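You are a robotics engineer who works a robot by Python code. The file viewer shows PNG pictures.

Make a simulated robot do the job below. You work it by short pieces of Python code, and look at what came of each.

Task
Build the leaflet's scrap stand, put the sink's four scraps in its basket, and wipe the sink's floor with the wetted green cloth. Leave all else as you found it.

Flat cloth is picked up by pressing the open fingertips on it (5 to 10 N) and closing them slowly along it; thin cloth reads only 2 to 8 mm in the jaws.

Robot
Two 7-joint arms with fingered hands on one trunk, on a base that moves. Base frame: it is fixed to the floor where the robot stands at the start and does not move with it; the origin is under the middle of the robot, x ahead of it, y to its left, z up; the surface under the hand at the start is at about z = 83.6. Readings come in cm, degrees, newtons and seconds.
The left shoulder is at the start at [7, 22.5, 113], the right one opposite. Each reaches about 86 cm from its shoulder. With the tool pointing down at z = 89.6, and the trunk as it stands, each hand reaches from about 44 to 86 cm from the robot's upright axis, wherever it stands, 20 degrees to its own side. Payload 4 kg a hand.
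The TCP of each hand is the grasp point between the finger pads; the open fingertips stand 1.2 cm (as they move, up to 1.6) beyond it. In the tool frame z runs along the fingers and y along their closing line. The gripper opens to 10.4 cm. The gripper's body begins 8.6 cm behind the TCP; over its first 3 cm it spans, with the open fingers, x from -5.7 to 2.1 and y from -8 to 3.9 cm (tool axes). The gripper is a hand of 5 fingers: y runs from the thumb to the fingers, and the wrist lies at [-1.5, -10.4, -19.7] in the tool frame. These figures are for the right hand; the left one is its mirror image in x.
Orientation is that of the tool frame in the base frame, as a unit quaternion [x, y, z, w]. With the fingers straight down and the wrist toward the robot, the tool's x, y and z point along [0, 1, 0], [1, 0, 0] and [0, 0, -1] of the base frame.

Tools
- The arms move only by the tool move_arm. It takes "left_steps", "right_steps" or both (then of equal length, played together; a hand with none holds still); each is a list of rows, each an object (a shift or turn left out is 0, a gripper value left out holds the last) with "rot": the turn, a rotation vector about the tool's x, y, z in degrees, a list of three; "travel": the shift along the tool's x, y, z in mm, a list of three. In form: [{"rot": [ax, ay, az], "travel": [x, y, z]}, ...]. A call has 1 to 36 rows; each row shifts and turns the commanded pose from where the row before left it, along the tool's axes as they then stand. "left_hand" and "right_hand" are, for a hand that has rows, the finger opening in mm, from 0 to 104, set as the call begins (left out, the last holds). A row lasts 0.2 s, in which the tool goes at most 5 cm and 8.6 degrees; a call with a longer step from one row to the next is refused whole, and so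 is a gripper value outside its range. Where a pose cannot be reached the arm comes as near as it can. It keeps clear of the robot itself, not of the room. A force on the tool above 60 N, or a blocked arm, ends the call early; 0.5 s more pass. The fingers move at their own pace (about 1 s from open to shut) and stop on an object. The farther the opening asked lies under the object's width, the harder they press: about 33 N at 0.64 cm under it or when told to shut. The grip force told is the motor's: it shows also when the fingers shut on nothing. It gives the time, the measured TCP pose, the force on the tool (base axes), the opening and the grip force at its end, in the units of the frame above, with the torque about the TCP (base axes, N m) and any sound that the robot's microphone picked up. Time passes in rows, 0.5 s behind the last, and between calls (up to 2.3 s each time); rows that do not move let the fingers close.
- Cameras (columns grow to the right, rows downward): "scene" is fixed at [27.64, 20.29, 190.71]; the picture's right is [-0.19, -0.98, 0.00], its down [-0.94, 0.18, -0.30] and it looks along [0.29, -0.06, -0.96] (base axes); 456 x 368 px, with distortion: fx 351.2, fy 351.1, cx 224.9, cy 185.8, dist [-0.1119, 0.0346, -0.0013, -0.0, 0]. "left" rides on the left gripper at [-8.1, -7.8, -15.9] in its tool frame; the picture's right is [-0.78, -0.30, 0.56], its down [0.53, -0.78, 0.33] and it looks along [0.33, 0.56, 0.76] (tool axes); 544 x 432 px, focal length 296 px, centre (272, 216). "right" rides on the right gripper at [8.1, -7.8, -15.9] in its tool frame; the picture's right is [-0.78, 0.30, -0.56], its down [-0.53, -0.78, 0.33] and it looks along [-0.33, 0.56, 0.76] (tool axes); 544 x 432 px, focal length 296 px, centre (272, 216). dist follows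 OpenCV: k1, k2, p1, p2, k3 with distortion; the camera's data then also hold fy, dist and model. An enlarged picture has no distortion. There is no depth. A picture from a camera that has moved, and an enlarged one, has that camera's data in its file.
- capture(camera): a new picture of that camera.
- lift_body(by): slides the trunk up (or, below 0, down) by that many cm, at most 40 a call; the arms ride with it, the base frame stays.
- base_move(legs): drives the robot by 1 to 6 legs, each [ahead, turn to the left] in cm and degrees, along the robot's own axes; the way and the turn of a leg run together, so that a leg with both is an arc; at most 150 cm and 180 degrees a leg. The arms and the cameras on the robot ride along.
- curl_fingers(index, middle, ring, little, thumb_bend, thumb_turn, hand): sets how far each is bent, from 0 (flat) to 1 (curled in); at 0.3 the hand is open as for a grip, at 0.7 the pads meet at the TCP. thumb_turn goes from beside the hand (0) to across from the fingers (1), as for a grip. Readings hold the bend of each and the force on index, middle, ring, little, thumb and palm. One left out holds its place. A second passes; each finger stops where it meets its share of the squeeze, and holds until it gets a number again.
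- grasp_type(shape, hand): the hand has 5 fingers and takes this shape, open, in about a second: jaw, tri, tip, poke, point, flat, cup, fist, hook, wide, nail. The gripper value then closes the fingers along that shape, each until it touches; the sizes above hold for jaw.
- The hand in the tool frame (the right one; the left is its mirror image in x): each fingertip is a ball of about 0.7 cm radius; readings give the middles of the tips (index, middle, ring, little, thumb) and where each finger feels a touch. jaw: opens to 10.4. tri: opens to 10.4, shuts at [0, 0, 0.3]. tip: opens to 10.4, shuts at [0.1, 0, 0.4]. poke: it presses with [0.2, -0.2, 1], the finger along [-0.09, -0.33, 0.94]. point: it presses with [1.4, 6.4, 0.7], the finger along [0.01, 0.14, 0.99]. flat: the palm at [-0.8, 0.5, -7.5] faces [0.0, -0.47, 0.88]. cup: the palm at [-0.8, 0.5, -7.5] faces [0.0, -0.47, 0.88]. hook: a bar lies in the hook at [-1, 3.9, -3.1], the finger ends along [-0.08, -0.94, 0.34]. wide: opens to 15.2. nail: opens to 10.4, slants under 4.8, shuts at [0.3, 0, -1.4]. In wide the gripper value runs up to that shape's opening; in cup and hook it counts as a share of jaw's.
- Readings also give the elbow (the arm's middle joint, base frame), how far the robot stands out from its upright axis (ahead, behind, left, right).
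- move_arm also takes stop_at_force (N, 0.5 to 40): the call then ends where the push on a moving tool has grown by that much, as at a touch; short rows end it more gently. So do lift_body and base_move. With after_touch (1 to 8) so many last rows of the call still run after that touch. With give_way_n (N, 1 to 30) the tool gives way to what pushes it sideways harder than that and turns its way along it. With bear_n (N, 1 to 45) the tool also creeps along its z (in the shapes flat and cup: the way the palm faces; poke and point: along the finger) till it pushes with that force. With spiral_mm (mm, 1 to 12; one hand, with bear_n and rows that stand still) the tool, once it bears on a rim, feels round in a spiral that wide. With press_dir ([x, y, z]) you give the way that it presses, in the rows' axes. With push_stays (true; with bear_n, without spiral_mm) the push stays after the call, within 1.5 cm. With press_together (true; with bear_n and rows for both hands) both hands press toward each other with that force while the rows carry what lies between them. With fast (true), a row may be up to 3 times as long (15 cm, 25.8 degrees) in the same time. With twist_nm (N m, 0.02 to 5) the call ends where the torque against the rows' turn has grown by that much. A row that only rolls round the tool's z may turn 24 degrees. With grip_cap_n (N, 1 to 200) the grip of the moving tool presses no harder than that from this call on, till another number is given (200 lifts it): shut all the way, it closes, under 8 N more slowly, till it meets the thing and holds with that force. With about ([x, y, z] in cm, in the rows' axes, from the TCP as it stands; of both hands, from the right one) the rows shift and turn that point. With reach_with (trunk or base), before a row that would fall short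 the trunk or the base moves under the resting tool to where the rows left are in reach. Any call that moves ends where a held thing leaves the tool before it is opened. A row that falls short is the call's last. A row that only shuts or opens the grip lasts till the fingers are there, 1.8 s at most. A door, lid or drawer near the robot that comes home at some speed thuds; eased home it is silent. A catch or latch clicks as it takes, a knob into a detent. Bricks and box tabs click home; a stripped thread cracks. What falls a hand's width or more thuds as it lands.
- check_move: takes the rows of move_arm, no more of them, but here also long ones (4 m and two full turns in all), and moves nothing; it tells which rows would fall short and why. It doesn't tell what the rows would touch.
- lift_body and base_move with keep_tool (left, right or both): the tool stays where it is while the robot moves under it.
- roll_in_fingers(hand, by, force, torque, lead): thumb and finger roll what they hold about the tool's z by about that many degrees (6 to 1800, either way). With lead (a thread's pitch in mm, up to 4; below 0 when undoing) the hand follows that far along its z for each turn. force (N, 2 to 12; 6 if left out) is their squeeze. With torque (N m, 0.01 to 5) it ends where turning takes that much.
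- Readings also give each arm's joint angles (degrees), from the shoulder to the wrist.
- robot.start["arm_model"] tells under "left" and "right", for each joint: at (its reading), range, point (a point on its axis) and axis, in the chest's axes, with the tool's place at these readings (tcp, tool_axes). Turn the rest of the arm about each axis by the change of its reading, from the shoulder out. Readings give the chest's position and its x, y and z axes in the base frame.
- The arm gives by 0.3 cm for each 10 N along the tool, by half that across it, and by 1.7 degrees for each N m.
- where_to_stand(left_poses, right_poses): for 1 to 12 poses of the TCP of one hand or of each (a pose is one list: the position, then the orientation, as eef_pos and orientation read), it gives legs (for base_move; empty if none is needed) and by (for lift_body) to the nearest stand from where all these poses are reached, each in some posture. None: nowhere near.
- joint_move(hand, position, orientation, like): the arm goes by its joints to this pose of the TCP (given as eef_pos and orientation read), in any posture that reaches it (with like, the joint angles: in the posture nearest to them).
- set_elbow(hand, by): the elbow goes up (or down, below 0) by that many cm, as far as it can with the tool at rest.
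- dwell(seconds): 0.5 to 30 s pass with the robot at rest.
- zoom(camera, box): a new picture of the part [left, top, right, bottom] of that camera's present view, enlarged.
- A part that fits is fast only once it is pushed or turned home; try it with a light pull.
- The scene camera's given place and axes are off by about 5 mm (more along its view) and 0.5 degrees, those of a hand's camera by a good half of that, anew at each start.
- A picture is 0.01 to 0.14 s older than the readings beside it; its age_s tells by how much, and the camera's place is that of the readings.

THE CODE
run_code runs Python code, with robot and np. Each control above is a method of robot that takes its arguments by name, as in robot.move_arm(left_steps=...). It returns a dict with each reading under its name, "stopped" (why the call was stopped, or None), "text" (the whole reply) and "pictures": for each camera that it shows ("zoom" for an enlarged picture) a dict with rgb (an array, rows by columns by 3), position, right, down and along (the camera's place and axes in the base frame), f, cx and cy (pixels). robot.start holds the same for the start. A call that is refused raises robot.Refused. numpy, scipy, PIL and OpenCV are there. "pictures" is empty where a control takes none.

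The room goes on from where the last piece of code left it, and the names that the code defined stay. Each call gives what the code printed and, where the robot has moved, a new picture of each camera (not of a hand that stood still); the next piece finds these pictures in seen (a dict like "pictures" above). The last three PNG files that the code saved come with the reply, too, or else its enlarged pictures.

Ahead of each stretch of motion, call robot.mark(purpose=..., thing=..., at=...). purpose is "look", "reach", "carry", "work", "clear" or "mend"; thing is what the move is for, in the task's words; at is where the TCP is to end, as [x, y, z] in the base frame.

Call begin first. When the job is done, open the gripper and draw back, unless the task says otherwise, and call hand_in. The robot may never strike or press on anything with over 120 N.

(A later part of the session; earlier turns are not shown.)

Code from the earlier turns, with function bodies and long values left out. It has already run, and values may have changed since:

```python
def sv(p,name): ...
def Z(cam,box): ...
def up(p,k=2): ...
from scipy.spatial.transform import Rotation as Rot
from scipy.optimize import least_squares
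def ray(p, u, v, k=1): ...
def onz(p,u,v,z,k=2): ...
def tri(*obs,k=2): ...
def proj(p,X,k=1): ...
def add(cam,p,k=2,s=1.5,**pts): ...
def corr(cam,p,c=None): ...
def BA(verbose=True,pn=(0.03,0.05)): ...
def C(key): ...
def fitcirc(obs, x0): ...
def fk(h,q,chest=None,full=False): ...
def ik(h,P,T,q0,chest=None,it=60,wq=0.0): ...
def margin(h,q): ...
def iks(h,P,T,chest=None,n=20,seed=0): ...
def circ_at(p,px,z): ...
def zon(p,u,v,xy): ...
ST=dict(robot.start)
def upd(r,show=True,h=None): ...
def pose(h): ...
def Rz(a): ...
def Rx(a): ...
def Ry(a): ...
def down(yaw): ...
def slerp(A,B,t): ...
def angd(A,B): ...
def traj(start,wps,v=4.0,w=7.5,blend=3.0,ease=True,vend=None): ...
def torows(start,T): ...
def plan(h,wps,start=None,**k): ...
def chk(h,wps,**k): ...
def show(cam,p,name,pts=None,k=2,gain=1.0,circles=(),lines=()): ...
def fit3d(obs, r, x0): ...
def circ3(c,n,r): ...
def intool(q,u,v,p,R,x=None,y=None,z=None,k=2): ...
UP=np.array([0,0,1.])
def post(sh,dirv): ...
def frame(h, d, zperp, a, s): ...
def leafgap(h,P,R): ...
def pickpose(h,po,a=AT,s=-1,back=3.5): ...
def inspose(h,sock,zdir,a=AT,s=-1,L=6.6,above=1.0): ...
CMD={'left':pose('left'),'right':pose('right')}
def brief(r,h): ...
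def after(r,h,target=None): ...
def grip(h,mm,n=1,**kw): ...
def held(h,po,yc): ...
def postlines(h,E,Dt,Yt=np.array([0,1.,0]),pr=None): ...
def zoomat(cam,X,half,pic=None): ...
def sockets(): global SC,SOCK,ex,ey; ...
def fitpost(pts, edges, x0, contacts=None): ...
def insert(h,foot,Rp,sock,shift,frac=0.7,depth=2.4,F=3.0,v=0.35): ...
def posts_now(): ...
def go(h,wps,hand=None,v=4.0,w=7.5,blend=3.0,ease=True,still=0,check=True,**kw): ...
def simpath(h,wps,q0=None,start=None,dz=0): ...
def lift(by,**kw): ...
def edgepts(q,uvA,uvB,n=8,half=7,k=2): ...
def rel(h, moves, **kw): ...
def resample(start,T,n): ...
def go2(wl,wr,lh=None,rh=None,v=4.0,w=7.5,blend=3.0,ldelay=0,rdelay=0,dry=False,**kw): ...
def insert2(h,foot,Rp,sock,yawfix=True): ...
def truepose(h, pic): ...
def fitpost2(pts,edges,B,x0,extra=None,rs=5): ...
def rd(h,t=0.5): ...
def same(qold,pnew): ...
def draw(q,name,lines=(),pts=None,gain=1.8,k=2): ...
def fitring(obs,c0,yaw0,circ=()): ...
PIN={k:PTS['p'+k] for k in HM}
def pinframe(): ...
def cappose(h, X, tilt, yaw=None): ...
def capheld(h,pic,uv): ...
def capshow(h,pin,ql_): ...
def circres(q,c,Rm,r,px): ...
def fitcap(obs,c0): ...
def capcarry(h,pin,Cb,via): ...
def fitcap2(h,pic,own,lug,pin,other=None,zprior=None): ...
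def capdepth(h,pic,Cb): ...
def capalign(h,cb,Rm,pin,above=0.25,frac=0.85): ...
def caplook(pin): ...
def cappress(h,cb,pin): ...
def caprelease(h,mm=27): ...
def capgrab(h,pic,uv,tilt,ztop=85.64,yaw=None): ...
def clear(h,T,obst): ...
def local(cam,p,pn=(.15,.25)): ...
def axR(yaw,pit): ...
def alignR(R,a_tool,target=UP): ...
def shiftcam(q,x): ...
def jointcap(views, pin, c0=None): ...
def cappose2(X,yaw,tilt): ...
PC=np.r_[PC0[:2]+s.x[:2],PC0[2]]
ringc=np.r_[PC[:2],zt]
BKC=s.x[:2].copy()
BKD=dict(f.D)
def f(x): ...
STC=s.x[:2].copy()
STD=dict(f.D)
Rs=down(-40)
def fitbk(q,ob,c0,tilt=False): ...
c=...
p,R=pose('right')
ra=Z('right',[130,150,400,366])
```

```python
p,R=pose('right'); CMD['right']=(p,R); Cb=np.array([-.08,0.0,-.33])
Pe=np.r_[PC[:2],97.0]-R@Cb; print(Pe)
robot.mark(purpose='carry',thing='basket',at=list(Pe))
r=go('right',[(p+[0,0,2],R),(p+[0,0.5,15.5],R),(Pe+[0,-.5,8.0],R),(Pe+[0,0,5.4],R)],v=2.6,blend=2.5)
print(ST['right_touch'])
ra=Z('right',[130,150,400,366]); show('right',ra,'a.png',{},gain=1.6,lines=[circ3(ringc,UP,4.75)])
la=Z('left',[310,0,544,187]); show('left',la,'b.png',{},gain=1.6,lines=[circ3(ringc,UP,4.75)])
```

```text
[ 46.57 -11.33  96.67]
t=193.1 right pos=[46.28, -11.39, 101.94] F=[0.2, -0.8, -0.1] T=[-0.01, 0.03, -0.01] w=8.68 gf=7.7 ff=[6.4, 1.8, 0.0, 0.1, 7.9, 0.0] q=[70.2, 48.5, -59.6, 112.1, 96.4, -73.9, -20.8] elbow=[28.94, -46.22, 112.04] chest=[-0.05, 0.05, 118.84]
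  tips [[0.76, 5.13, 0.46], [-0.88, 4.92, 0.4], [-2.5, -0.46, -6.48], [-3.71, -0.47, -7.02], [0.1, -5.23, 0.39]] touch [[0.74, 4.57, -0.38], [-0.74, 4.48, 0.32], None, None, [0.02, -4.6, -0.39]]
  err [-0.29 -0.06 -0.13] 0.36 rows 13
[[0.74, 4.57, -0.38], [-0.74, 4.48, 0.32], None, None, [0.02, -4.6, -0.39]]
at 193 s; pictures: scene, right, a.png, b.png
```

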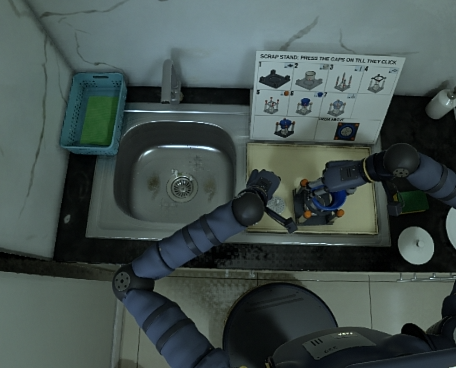

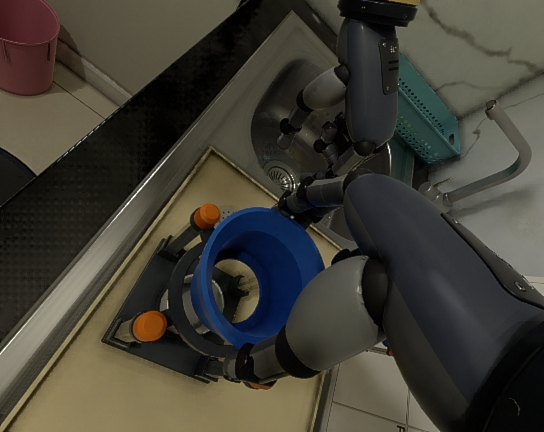

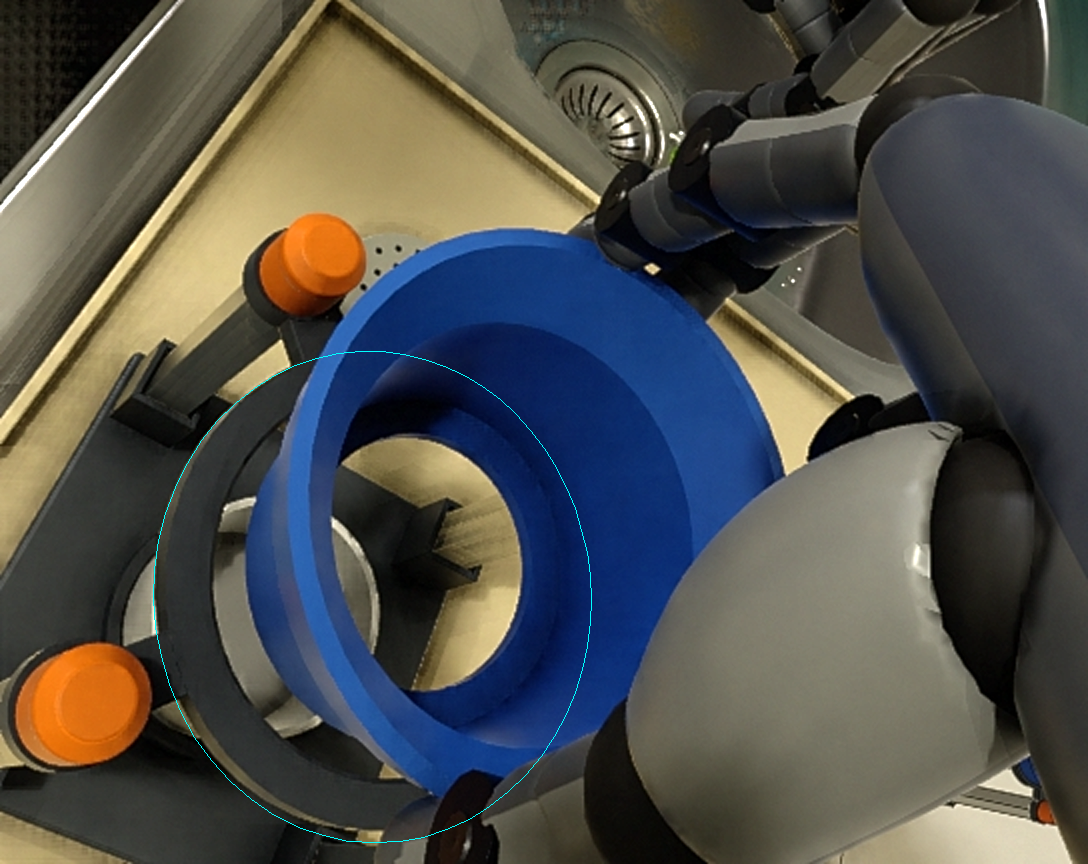

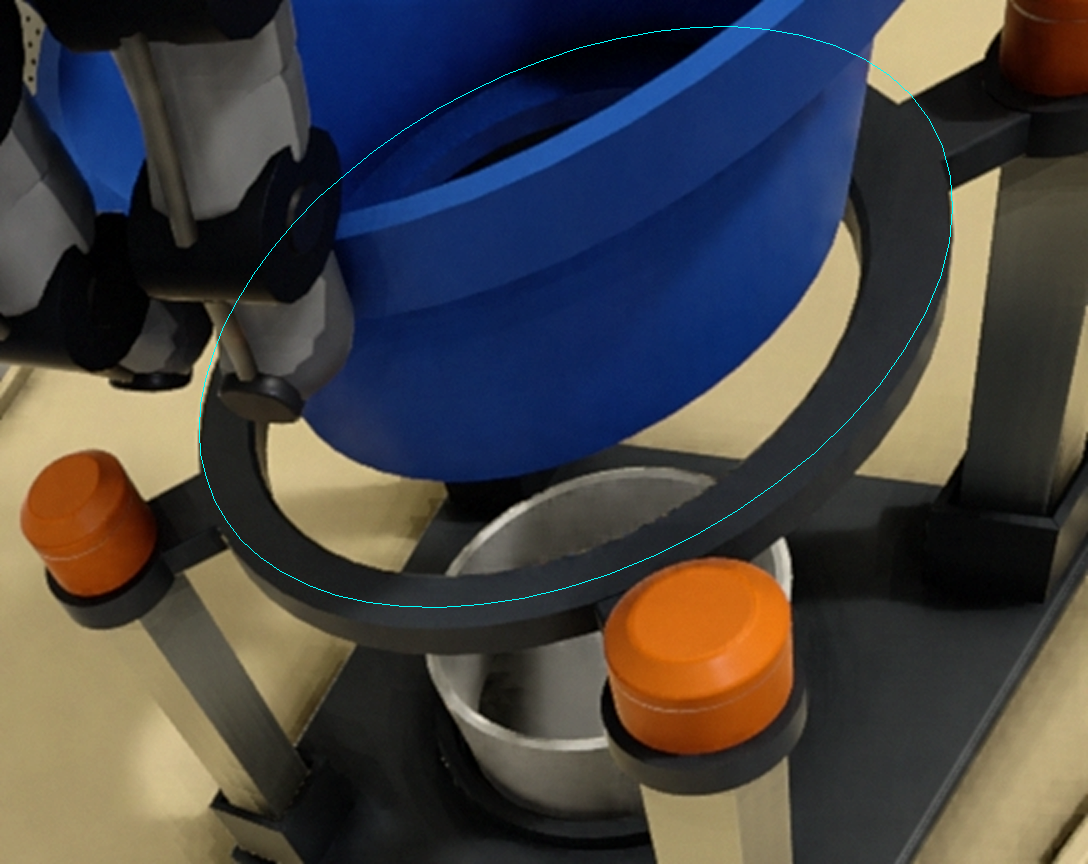

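```python
q=corr('right',ra)
c,Rm=fitbk(q,{'ro':[(288,500),(340,325),(510,229),(700,315),(780,470),(345,690),(430,790)],'ki':[(500,324),(640,400),(692,540),(530,748)],'ho':[(410,433),(495,480),(531,575)],'bo':[(246,570),(285,680)]},np.r_[PC[:2],102],True)
nl=onz(q,328,245,97.2); nr_=onz(q,93,700,97.2); print(nl-PIN['NL'],nr_-PIN['NR'])
rc=PC[:2]+((nl-PIN['NL'])+(nr_-PIN['NR']))[:2]/2; d=np.r_[rc-c[:2],0]; print('shift',d,'down',c[2]-97.0)
p,R=pose('right'); CMD['right']=(p,R)
if np.linalg.norm(d)<0.7:
    Pe=p+d*0.9-[0,0,c[2]-97.0]
    r=go('right',[(p+d*0.9-[0,0,1],R),(Pe+[0,0,.6],R),(Pe-[0,0,.3],R)],v=0.55,blend=.5,stop_at_force=2.0)
    print(r['stopped'])
    la=Z('left',[310,0,544,187]); show('left',la,'b.png',{},gain=1.6,lines=[circ3(ringc,UP,4.75)])
```

```text
rim centre [ 46.48 -11.19 102.34  -0.34  -0.03] [-0.6  0.1 -0.  -0.7  0.9  0.7 -0.5 -0.1 -0.5 -0.3 -0.2 -0.1  1.3 -0.1  0.1  0.7 -0.  -0. ]
[0.08 0.21 0.75] [0.08 0.16 0.75]
shift [0.25 0.03 0.  ] down 5.3362590620099155
t=196.3 right pos=[46.73, -11.29, 96.59] F=[0.0, -0.3, 1.6] T=[-0.08, 0.03, -0.01] w=8.66 gf=6.2 ff=[5.2, 1.4, 0.1, 0.1, 6.3, 0.0] q=[65.3, 49.1, -63.3, 111.2, 92.3, -68.3, -24.3] elbow=[28.21, -46.13, 110.02] chest=[-0.07, 0.06, 118.82]
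  tips [[0.86, 4.98, 0.28], [-0.88, 4.92, 0.4], [-2.48, -0.42, -6.47], [-3.71, -0.47, -7.02], [-0.03, -5.26, 0.34]] touch [[0.77, 4.59, -0.55], [-0.84, 4.47, 0.35], None, None, [-0.08, -4.53, -0.44]]
  >> stopped in row 12 (right hand): the force on the tool changed by as much as was asked; the commanded pose now lies on the row's line, as far along as the tool got
  err [0.23 0.07 0.29] 0.16 rows 12
stopped in row 12 (right hand): the force on the tool changed by as much as was asked; the commanded pose now lies on the row's line, as far along as the tool got
at 196 s; pictures: scene, right, b.png
```

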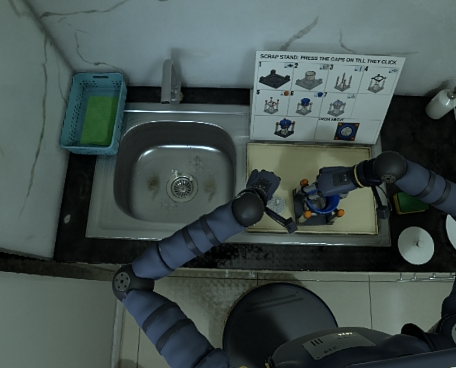

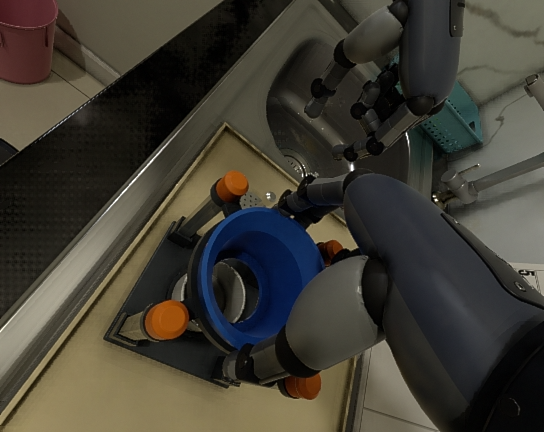

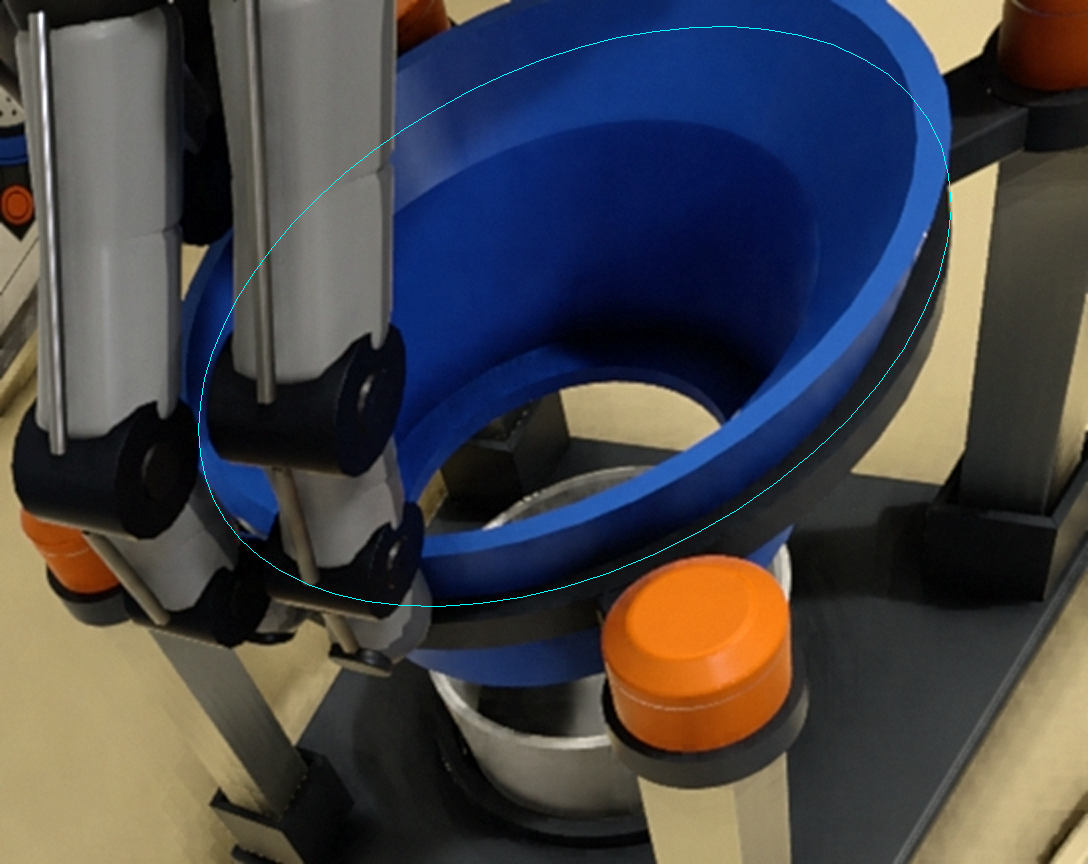

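```python
p,R=pose('right'); robot.mark(purpose='clear',thing='basket',at=[46,-25,103])
r=grip('right',104); CMD['right']=pose('right'); CMD['left']=pose('left')
Ps=np.r_[STC,89.25]; robot.mark(purpose='reach',thing='strainer',at=list(Ps))
r=go2([(Ps+[0,0.8,5],Rs),(Ps+[0,0,2.3],Rs)],[(p+[0,0,4.5],R),(np.array([46,-26,103.]),R)],v=2.8,blend=2,ldelay=3)
la=Z('left',[234,225,364,335]); show('left',la,'a.png',{'k':np.r_[STC,89.56]},gain=1.6)
```

```text
t=197.8 right pos=[46.75, -11.29, 96.54] F=[-0.19, 0.03, 0.55] T=[0.02, 0.03, -0.01] w=10.3 gf=0.2 ff=[0.1, 0.0, 0.0, 0.1, 0.0, 0.1] q=[65.2, 49.1, -63.3, 111.1, 92.4, -68.1, -24.5] elbow=[28.21, -46.13, 110.02] chest=[-0.05, 0.04, 118.82]
t=200.1 left pos=[49.65, -0.0, 91.33] F=[0.2, 0.3, 0.0] T=[-0.01, 0.0, -0.01] w=2.98 gf=0.1 ff=[0.1, 0.0, 0.0, 0.1, 0.0, 0.0] q=[62.4, 29.6, -72.1, 111.8, 46.8, -71.4, 37.6] elbow=[33.25, 37.03, 105.74] chest=[-0.04, 0.03, 118.82]
  err [-0.07  0.08 -0.22] 0.27
t=200.1 right pos=[45.88, -25.91, 102.93] F=[0.0, 0.4, 0.3] T=[-0.03, 0.01, -0.02] w=10.3 gf=0.0 ff=[0.1, 0.0, 0.1, 0.1, 0.0, 0.1] q=[65.2, 67.5, -52.1, 107.4, 110.3, -79.4, -42.5] elbow=[20.41, -52.34, 113.91] chest=[-0.04, 0.03, 118.82]
  err [-0.12  0.09 -0.07] 0.38
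at 200 s; pictures: scene, right, left, a.png
```

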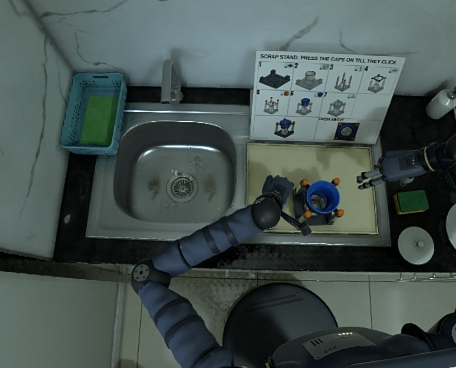

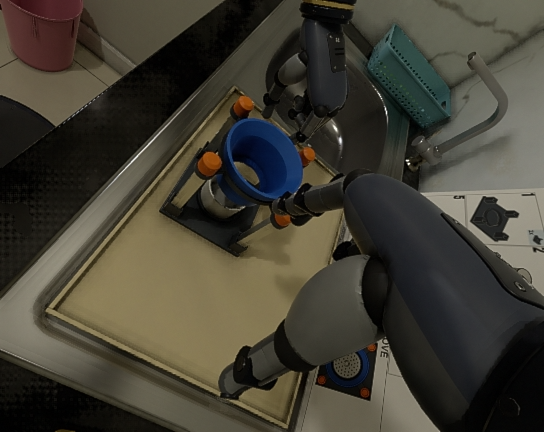

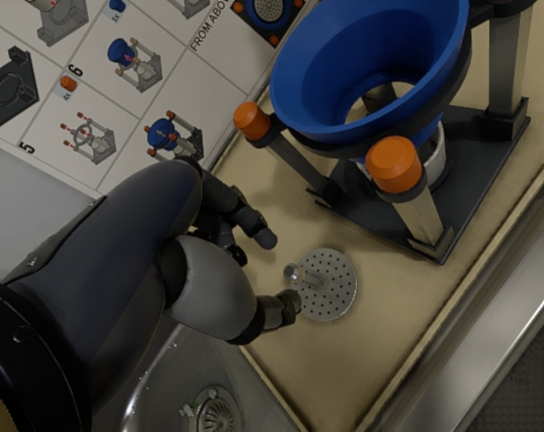

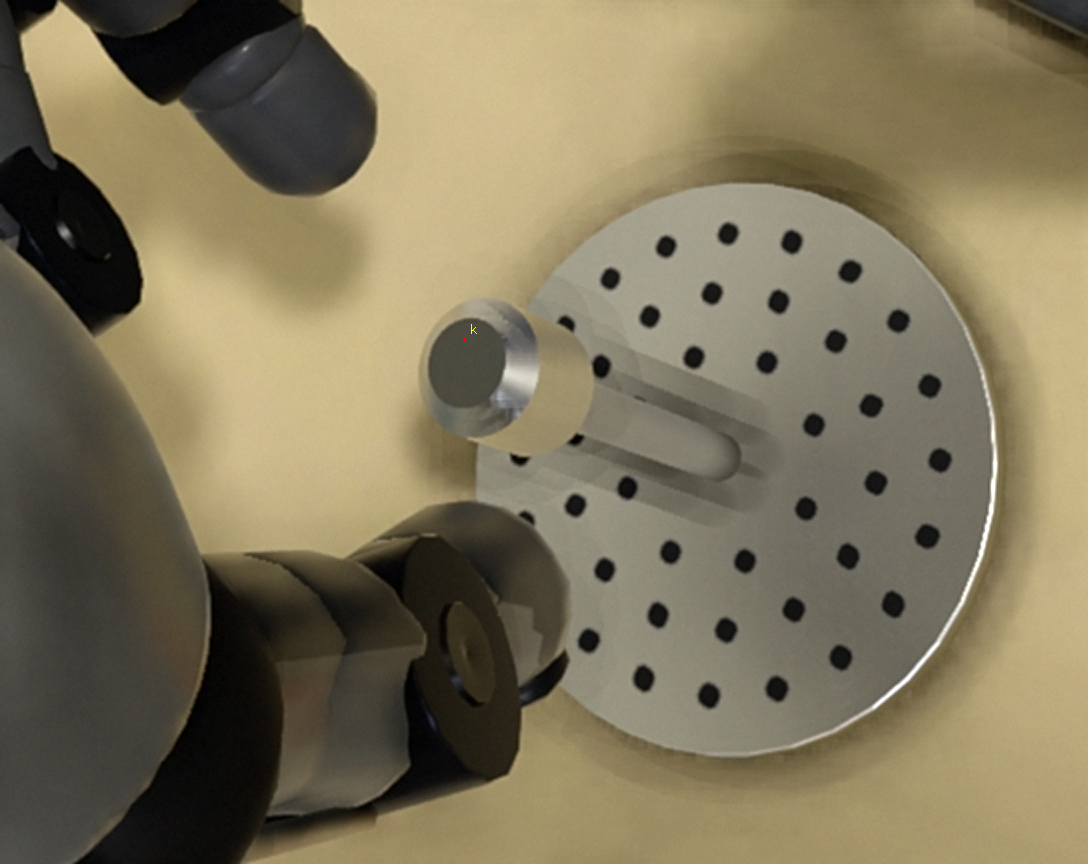

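```python
def fitst(q,ob,c0,tilt=False):
    def f(x):
        Rm=Rot.from_rotvec(np.radians([x[3],x[4],0])).as_matrix(); r=[]
        for k,px in ob.items(): r+=[e/2.5 for e in circres(q,x[:3]+(STD[k][0]-88.87)*Rm[:,2],Rm,STD[k][1],px)]
        return r+list(x[3:]/(8 if tilt else .3))
    s=least_squares(f,np.r_[c0,.01,.01],jac='3-point'); print('knob centre',s.x,np.round(s.fun,1)); return s.x[:3],Rot.from_rotvec(np.radians([s.x[3],s.x[4],0])).as_matrix()
c,_=fitst(corr('left',la),{'d':[(477,470),(600,233),(745,183),(900,243),(993,460),(900,682),(730,753),(580,700)],'kt':[(429,365),(470,318),(505,362),(464,406)],'ks':[(419,375),(482,299),(539,368),(475,437)],'kl':[(594,385),(575,435),(530,456)]},np.r_[STC,88.87])
p,R=pose('left'); print(R.T@(c-p)); CMD['left']=(p,R)
Ps=c-Rs@np.array([-.03,0,.33])
r=go('left',[(Ps+[0,0,1.1],Rs),(Ps,Rs)],v=0.7,blend=.4,stop_at_force=2.5)
la=Z('left',[234,225,364,335]); show('left',la,'a.png',{'k':c+[0,0,.69],'tcp':pose('left')[0]+pose('left')[1]@np.array([-.03,0,-.36])},gain=1.6)
```

```text
knob centre [49.62  0.1  88.81 -0.02  0.02] [-0.3  0.5 -0.5 -0.3  0.3 -0.  -0.1  0.1  0.4  0.5  1.   1.3  0.1  0.5 -0.2 -0.1 -0.1 -0.4 -0.2 -0.1  0.1]
[ 0.07 -0.09  2.52]
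t=201.7 left pos=[49.68, 0.02, 89.3] F=[-0.4, 0.9, -0.2] T=[-0.04, 0.03, 0.04] w=2.98 gf=0.0 ff=[0.0, 0.0, 0.0, 0.1, 0.0, 0.0] q=[60.4, 29.4, -73.3, 110.8, 44.3, -69.9, 37.4] elbow=[33.23, 37.07, 104.64] chest=[-0.05, 0.04, 118.82]
  err [ 0.04 -0.1   0.16] 0.5 rows 5
at 202 s; pictures: scene, left, a.png
```

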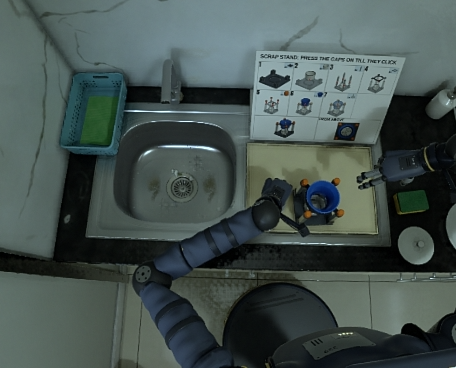

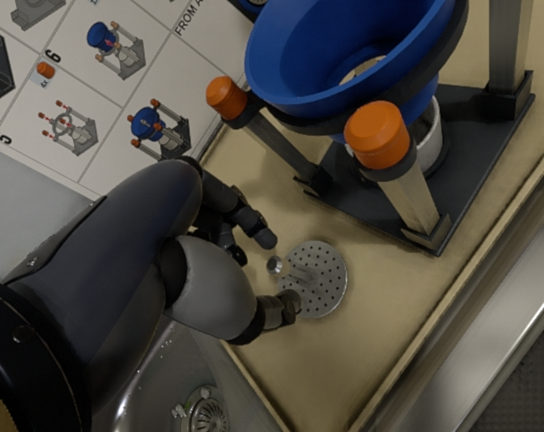

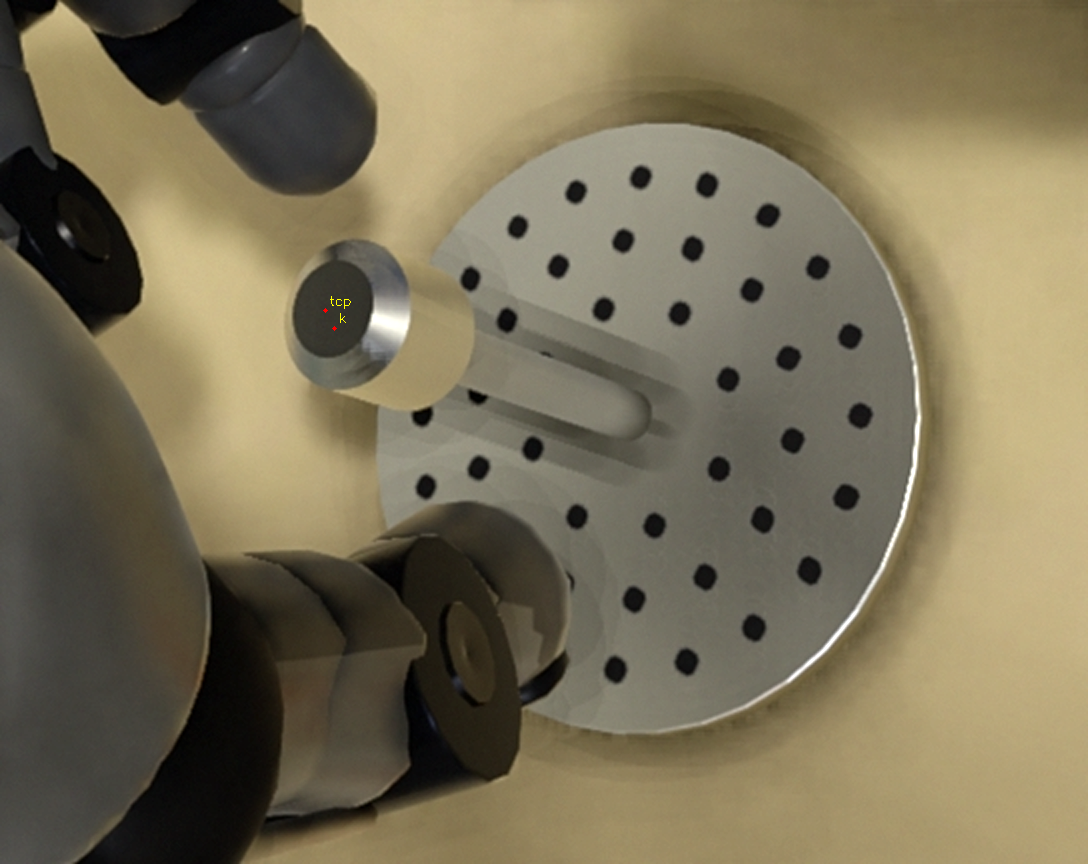

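```python
r=grip('left',0,n=4,grip_cap_n=10)
la=Z('left',[234,225,364,335]); show('left',la,'a.png',{},gain=1.6)
```

```text
t=204.0 left pos=[49.68, 0.02, 89.3] F=[0.06, 0.07, 0.15] T=[-0.02, -0.01, 0.04] w=0.55 gf=9.6 ff=[9.4, 0.0, 0.0, 0.0, 9.6, 0.0] q=[60.4, 29.4, -73.3, 110.8, 44.3, -69.8, 37.4] elbow=[33.23, 37.07, 104.64] chest=[-0.05, 0.04, 118.82]
  tips [[-0.12, 0.9, 0.44], [0.93, -0.32, -5.69], [2.5, -0.57, -6.41], [3.56, -0.75, -6.9], [0.05, -1.22, 0.29]] touch [[-0.11, 0.51, 0.43], None, None, None, [-0.04, -0.73, 0.38]]
at 204 s; pictures: scene, left, a.png
```

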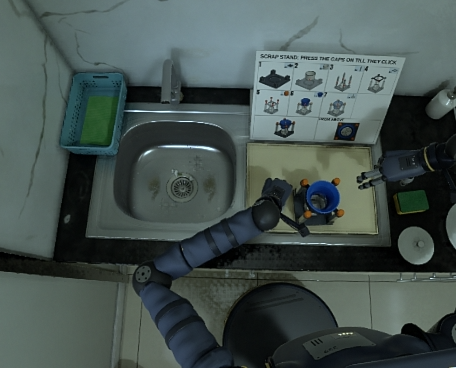

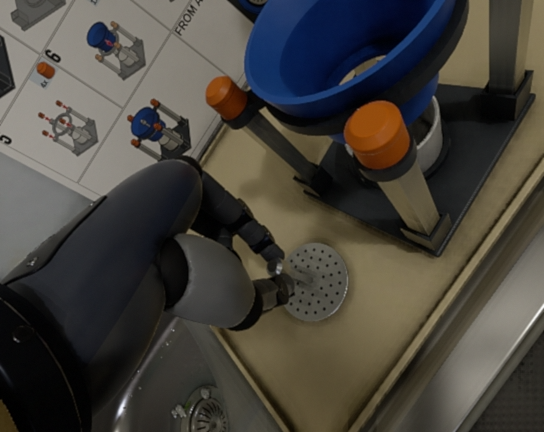

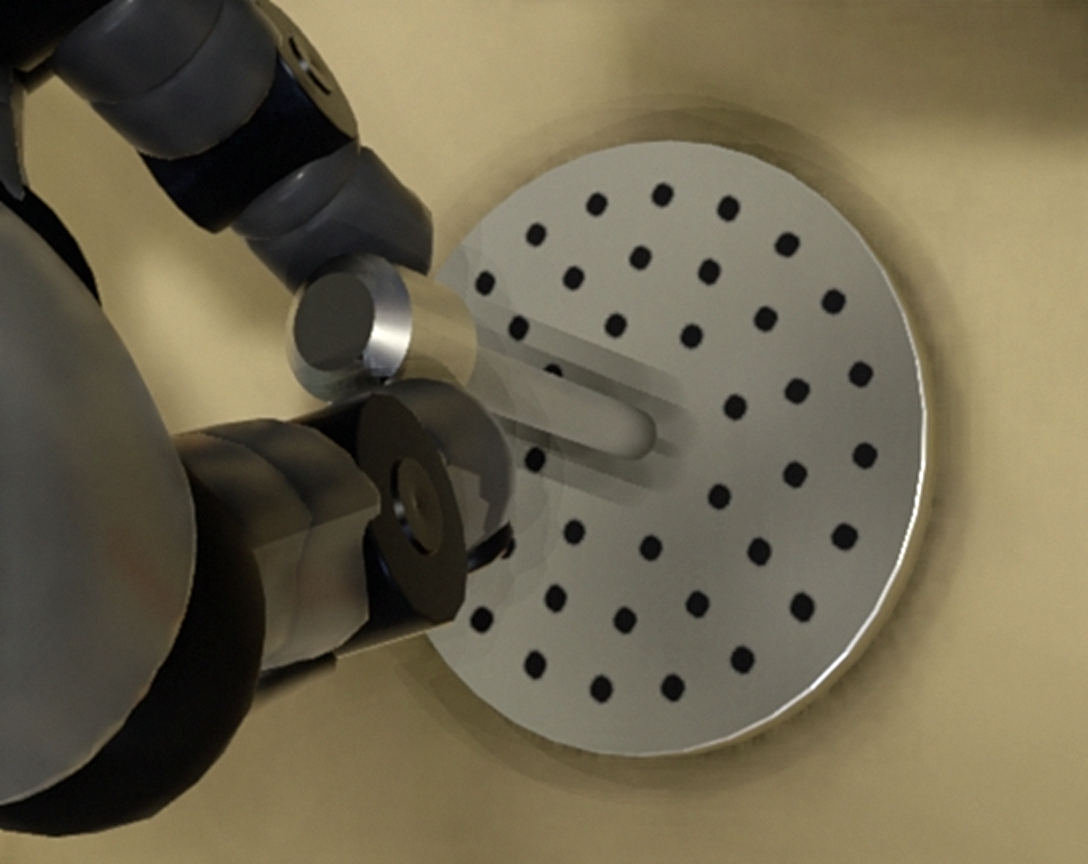

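```python
p,R=pose('left'); CMD['left']=(p,R); Ck=np.array([-.05,-.12,.42])
Pe=np.r_[PC[:2],88.87+7.6]-R@Ck; print(Pe)
w=[(p+[0,0,2],R),(p+[0,0,15.8],R),(Pe+[0.3,.8,8.2],R),(Pe+[0,0,5.2],R)]
simpath('left',w)
robot.mark(purpose='carry',thing='strainer',at=list(Pe))
r=go('left',w,v=2.8,blend=2.5)
la=Z('left',[214,195,414,355]); show('left',la,'a.png',{},gain=1.6,lines=[circ3(np.r_[PC[:2],97.0],UP,4.7)])
```

```text
[ 46.77 -11.39  96.89]
min [ 61.   9. -73. 105.  45. -87.  37.] max [ 79.  29. -64. 113.  61. -71.  49.] end [ 77.   9. -71. 105.  52. -86.  49.] maxerr 0.01
t=207.1 left pos=[47.0, -11.29, 102.08] F=[0.2, 0.4, 0.4] T=[-0.01, 0.0, 0.01] w=0.55 gf=10.3 ff=[9.3, 0.0, 0.0, 0.0, 9.4, 0.0] q=[76.7, 9.1, -71.1, 105.2, 52.4, -85.6, 48.3] elbow=[39.25, 25.91, 112.01] chest=[-0.05, 0.02, 118.83]
  tips [[-0.1, 1.0, 0.31], [0.85, -0.3, -5.91], [2.43, -0.37, -6.49], [3.74, -0.59, -7.07], [0.05, -1.22, 0.29]] touch [[-0.12, 0.53, 0.4], None, None, None, [0.04, -0.74, 0.22]]
  err [ 0.23  0.1  -0.01] 0.0 rows 12
at 207 s; pictures: scene, left, a.png
```

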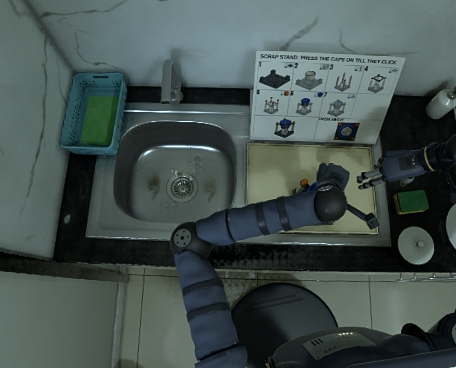

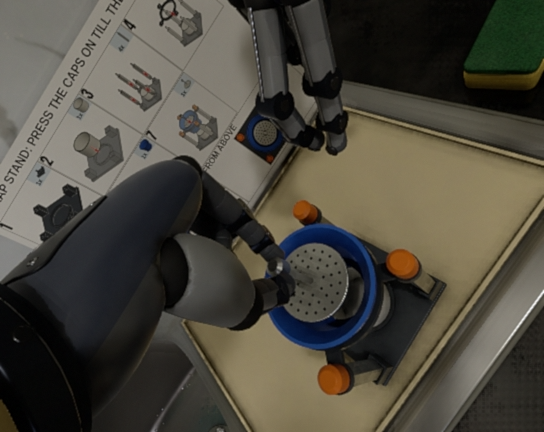

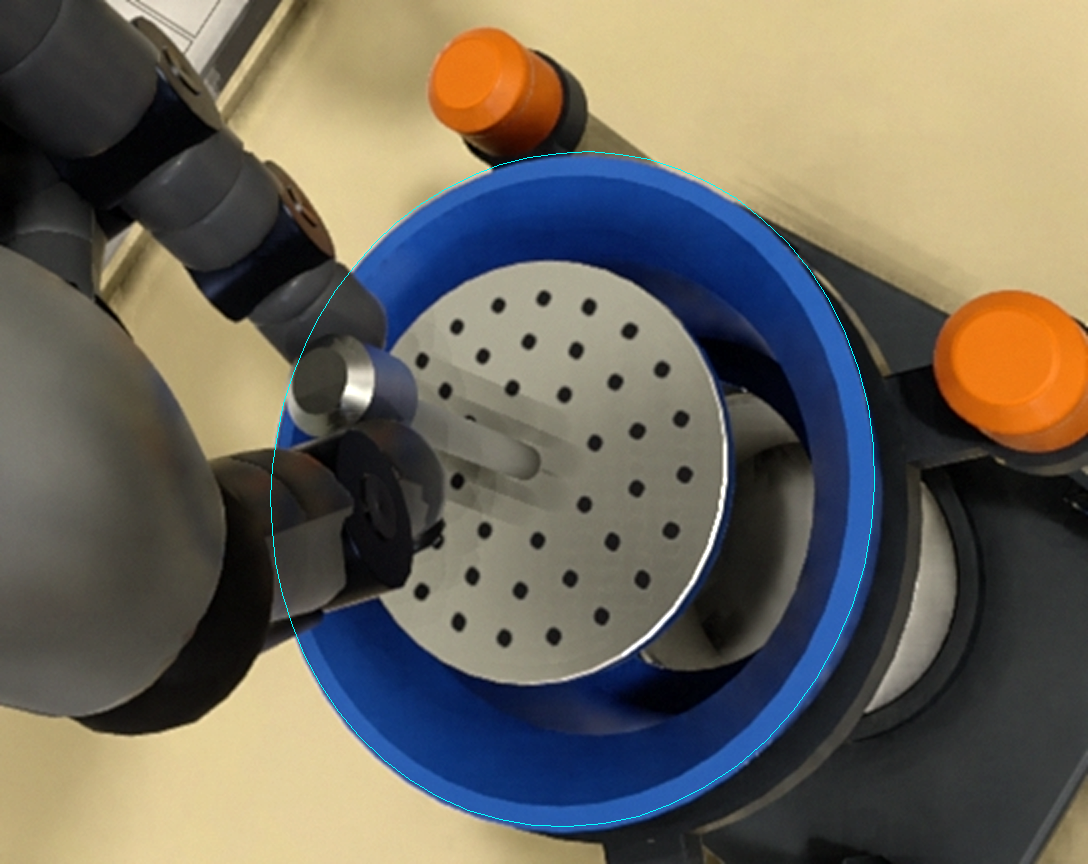

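```python
q=corr('left',la)
cs,Rm=fitst(q,{'d':[(400,335),(470,277),(550,260),(660,305),(724,460),(660,632),(520,684),(420,648)],'kt':[(292,383),(325,346),(347,378),(316,415)],'kl':[(417,395)]},np.r_[PC[:2],101.7],True)
cbk,Rmb=fitbk(q,{'ro':[(280,440),(400,228),(590,154),(780,235),(877,480),(790,730),(560,829),(340,690)],'ri':[(590,175),(851,480),(570,805),(360,680)],'ki':[(680,285),(790,385),(814,490),(750,665),(580,733)]},np.r_[PC[:2],97],True)
disc=cs+(84.25-88.87)*Rm[:,2]; print('disc',disc,'shift',cbk-disc, 'TCP',pose('left')[0])
```

```text
knob centre [ 46.63 -11.41 102.     1.35   0.33] [ 0.2 -0.6 -0.2  0.4  0.9 -1.7  0.6  0.1  0.9  0.   0.6  0.4  0.3  0.2  0. ]
rim centre [ 46.7  -11.27  96.62  -2.45  -1.15] [-1.6  0.1 -1.6 -2.1  0.1 -0.5 -0.2  1.4 -1.   0.9 -0.1  2.7  3.6  0.8  0.7 -0.3 -1.9 -0.3 -0.1]
disc [ 46.6  -11.3   97.38] shift [ 0.1   0.04 -0.76] TCP [ 47.   -11.29 102.08]
at 207 s; pictures: none, as the robot has not moved
```

```python
ra=Z('right',[190,90,350,218]); qr_=corr('right',ra)
draw(qr_,'a.png',gain=1.8,lines=[circ3(np.r_[PC[:2],97.0],UP,4.7),circ3(disc+.15*Rm[:,2],Rm[:,2],2.94)],pts={k:np.r_[PIN[k][:2],97.2] for k in PIN})
```

```text
at 207 s; pictures: a.png
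```

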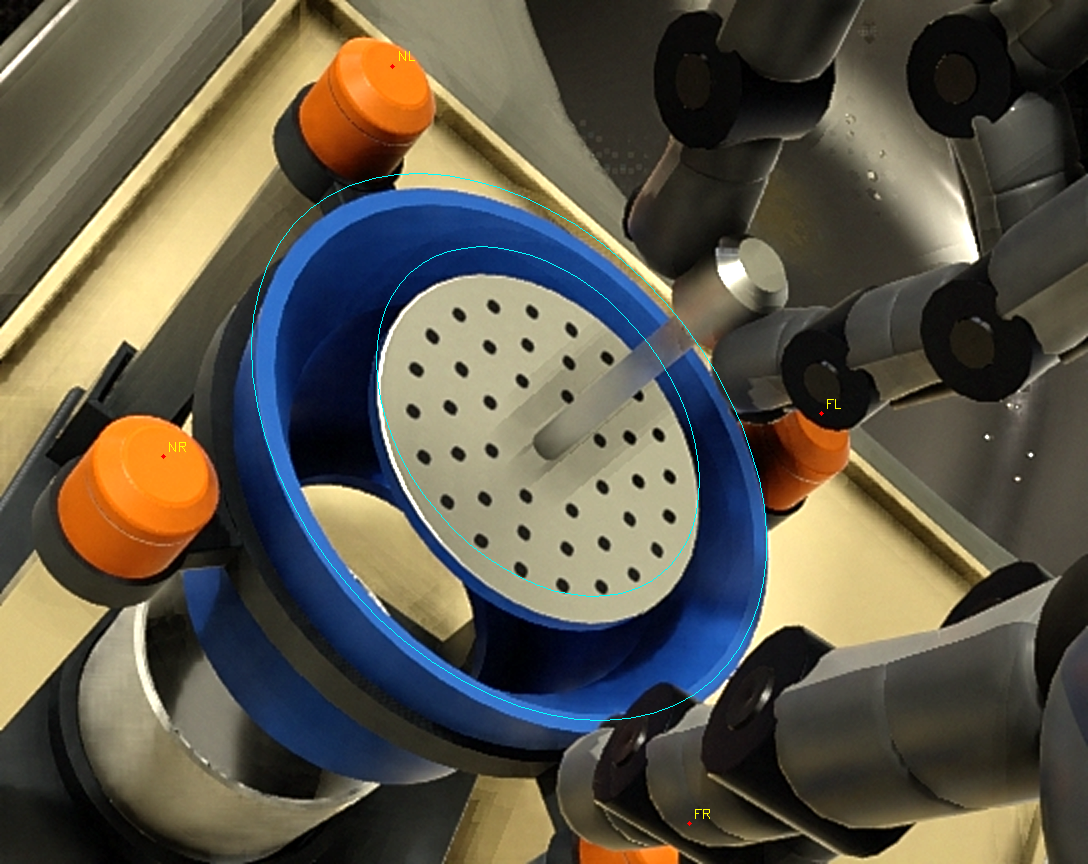

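```python
VV=[(corr('left',la),{'d':[(400,335),(470,277),(550,260),(660,305),(724,460),(660,632),(520,684),(420,648)],'kt':[(292,383),(325,346),(347,378),(316,415)]},{'ro':[(280,440),(400,228),(590,154),(780,235),(877,480),(790,730),(560,829),(340,690)],'ri':[(590,175),(851,480),(570,805),(360,680)]},{'FR':(468,72),'NR':(1017,352)}),
    (qr_,{'d':[(383,370),(420,295),(485,275),(590,315),(697,500),(660,600),(590,623),(470,565)],'kt':[(738,255),(750,238),(786,275),(772,293)]},{'ro':[(255,340),(320,220),(420,188),(560,232),(765,540),(745,660),(520,720),(330,560)],'ri':[(420,204),(274,350),(540,708)]},{'NL':(391,72),'NR':(162,462)})]
def f(x):
    Rs_=Rot.from_rotvec(np.radians([x[3],x[4],0])).as_matrix(); Rb_=Rot.from_rotvec(np.radians([x[8],x[9],0])).as_matrix(); r=[]
    for i,(q0,os_,ob,cp) in enumerate(VV):
        xc=x[10+6*i:16+6*i]; q=shiftcam(q0,xc)
        for k,px in os_.items(): r+=[e/2.5 for e in circres(q,x[:3]+(STD[k][0]-88.87)*Rs_[:,2],Rs_,STD[k][1],px)]
        for k,px in ob.items(): r+=[e/3 for e in circres(q,x[5:8]+(BKD[k][0]-89.71)*Rb_[:,2],Rb_,BKD[k][1],px)]
        for k,uv in cp.items(): r+=list((proj(q,np.r_[PIN[k][:2],97.2],2)[0]-uv)/4)
        r+=list(xc/np.array([.2]*3+[.3]*3))
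    return r
s=least_squares(f,np.r_[cs,.1,.1,PC[:2],97,.1,.1,np.zeros(12)+1e-3],jac='3-point'); print(s.x,np.round(s.fun,1))
Rm=Rot.from_rotvec(np.radians([s.x[3],s.x[4],0])).as_matrix(); disc=s.x[:3]+(84.1-88.87)*Rm[:,2]; cbk=s.x[5:8].copy(); print(disc,cbk,cbk-disc)
```

```text
[ 46.93 -11.51 101.75   1.22   0.71  46.75 -11.44  96.93  -1.65   1.07  -0.02  -0.11   0.15   0.08  -0.07   0.27   0.05  -0.09   0.02  -0.01  -0.06
  -0.03] [-1.2 -1.5 -0.7  0.2  0.7 -2.2 -0.5 -1.5  0.2 -0.5  0.8  0.6 -1.9  0.6  0.9  0.5  0.2 -1.4  0.3  2.1  1.4  0.9  0.1  3.4  0.8 -0.6 -1.   0.4 -0.1
 -0.5  0.7  0.3 -0.2  0.9  0.2 -0.4  0.2  1.1  1.2  0.4 -0.4  0.9 -0.7  0.   0.4 -0.3 -0.5  0.7 -0.7 -1.2 -1.1 -1.3 -0.8  1.2 -0.8 -0.3 -0.6  0.1
 -0.3 -0.3  0.2  0.3 -0.5  0.1 -0.  -0.2 -0.1]
[ 46.87 -11.41  96.98] [ 46.75 -11.44  96.93] [-0.12 -0.03 -0.06]
at 207 s; pictures: none, as the robot has not moved
```

```python
p,R=pose('left'); CMD['left']=(p,R); d=np.array([-.15,-.05,0]); Pe=p+d-[0,0,5.3]
r=go('left',[(p+d-[0,0,1],R),(Pe+[0,0,.6],R),(Pe-[0,0,.35],R)],v=0.55,blend=.5,stop_at_force=2.0)
la=Z('left',[214,175,454,367]); show('left',la,'a.png',{},gain=1.8)
ra=Z('right',[190,90,350,218]); show('right',ra,'b.png',{},gain=1.8)
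```

```text
t=210.1 left pos=[46.59, -11.4, 97.02] F=[0.7, 0.0, 1.2] T=[0.0, -0.05, -0.01] w=0.52 gf=10.0 ff=[9.9, 0.0, 0.0, 0.0, 9.9, 0.0] q=[72.0, 10.2, -76.0, 105.7, 46.8, -80.9, 49.7] elbow=[38.38, 26.49, 109.38] chest=[0.09, -0.06, 119.11]
  tips [[-0.08, 0.92, 0.43], [0.85, -0.3, -5.91], [2.43, -0.37, -6.49], [3.74, -0.59, -7.07], [0.05, -1.22, 0.29]] touch [[-0.13, 0.55, 0.37], None, None, None, [-0.02, -0.72, 0.37]]
  >> stopped in row 12 (left hand): the force on the tool changed by as much as was asked; the commanded pose now lies on the row's line, as far along as the tool got
  err [-0.26 -0.06  0.59] 0.0 rows 12
at 210 s; pictures: scene, left, a.png, b.png
```

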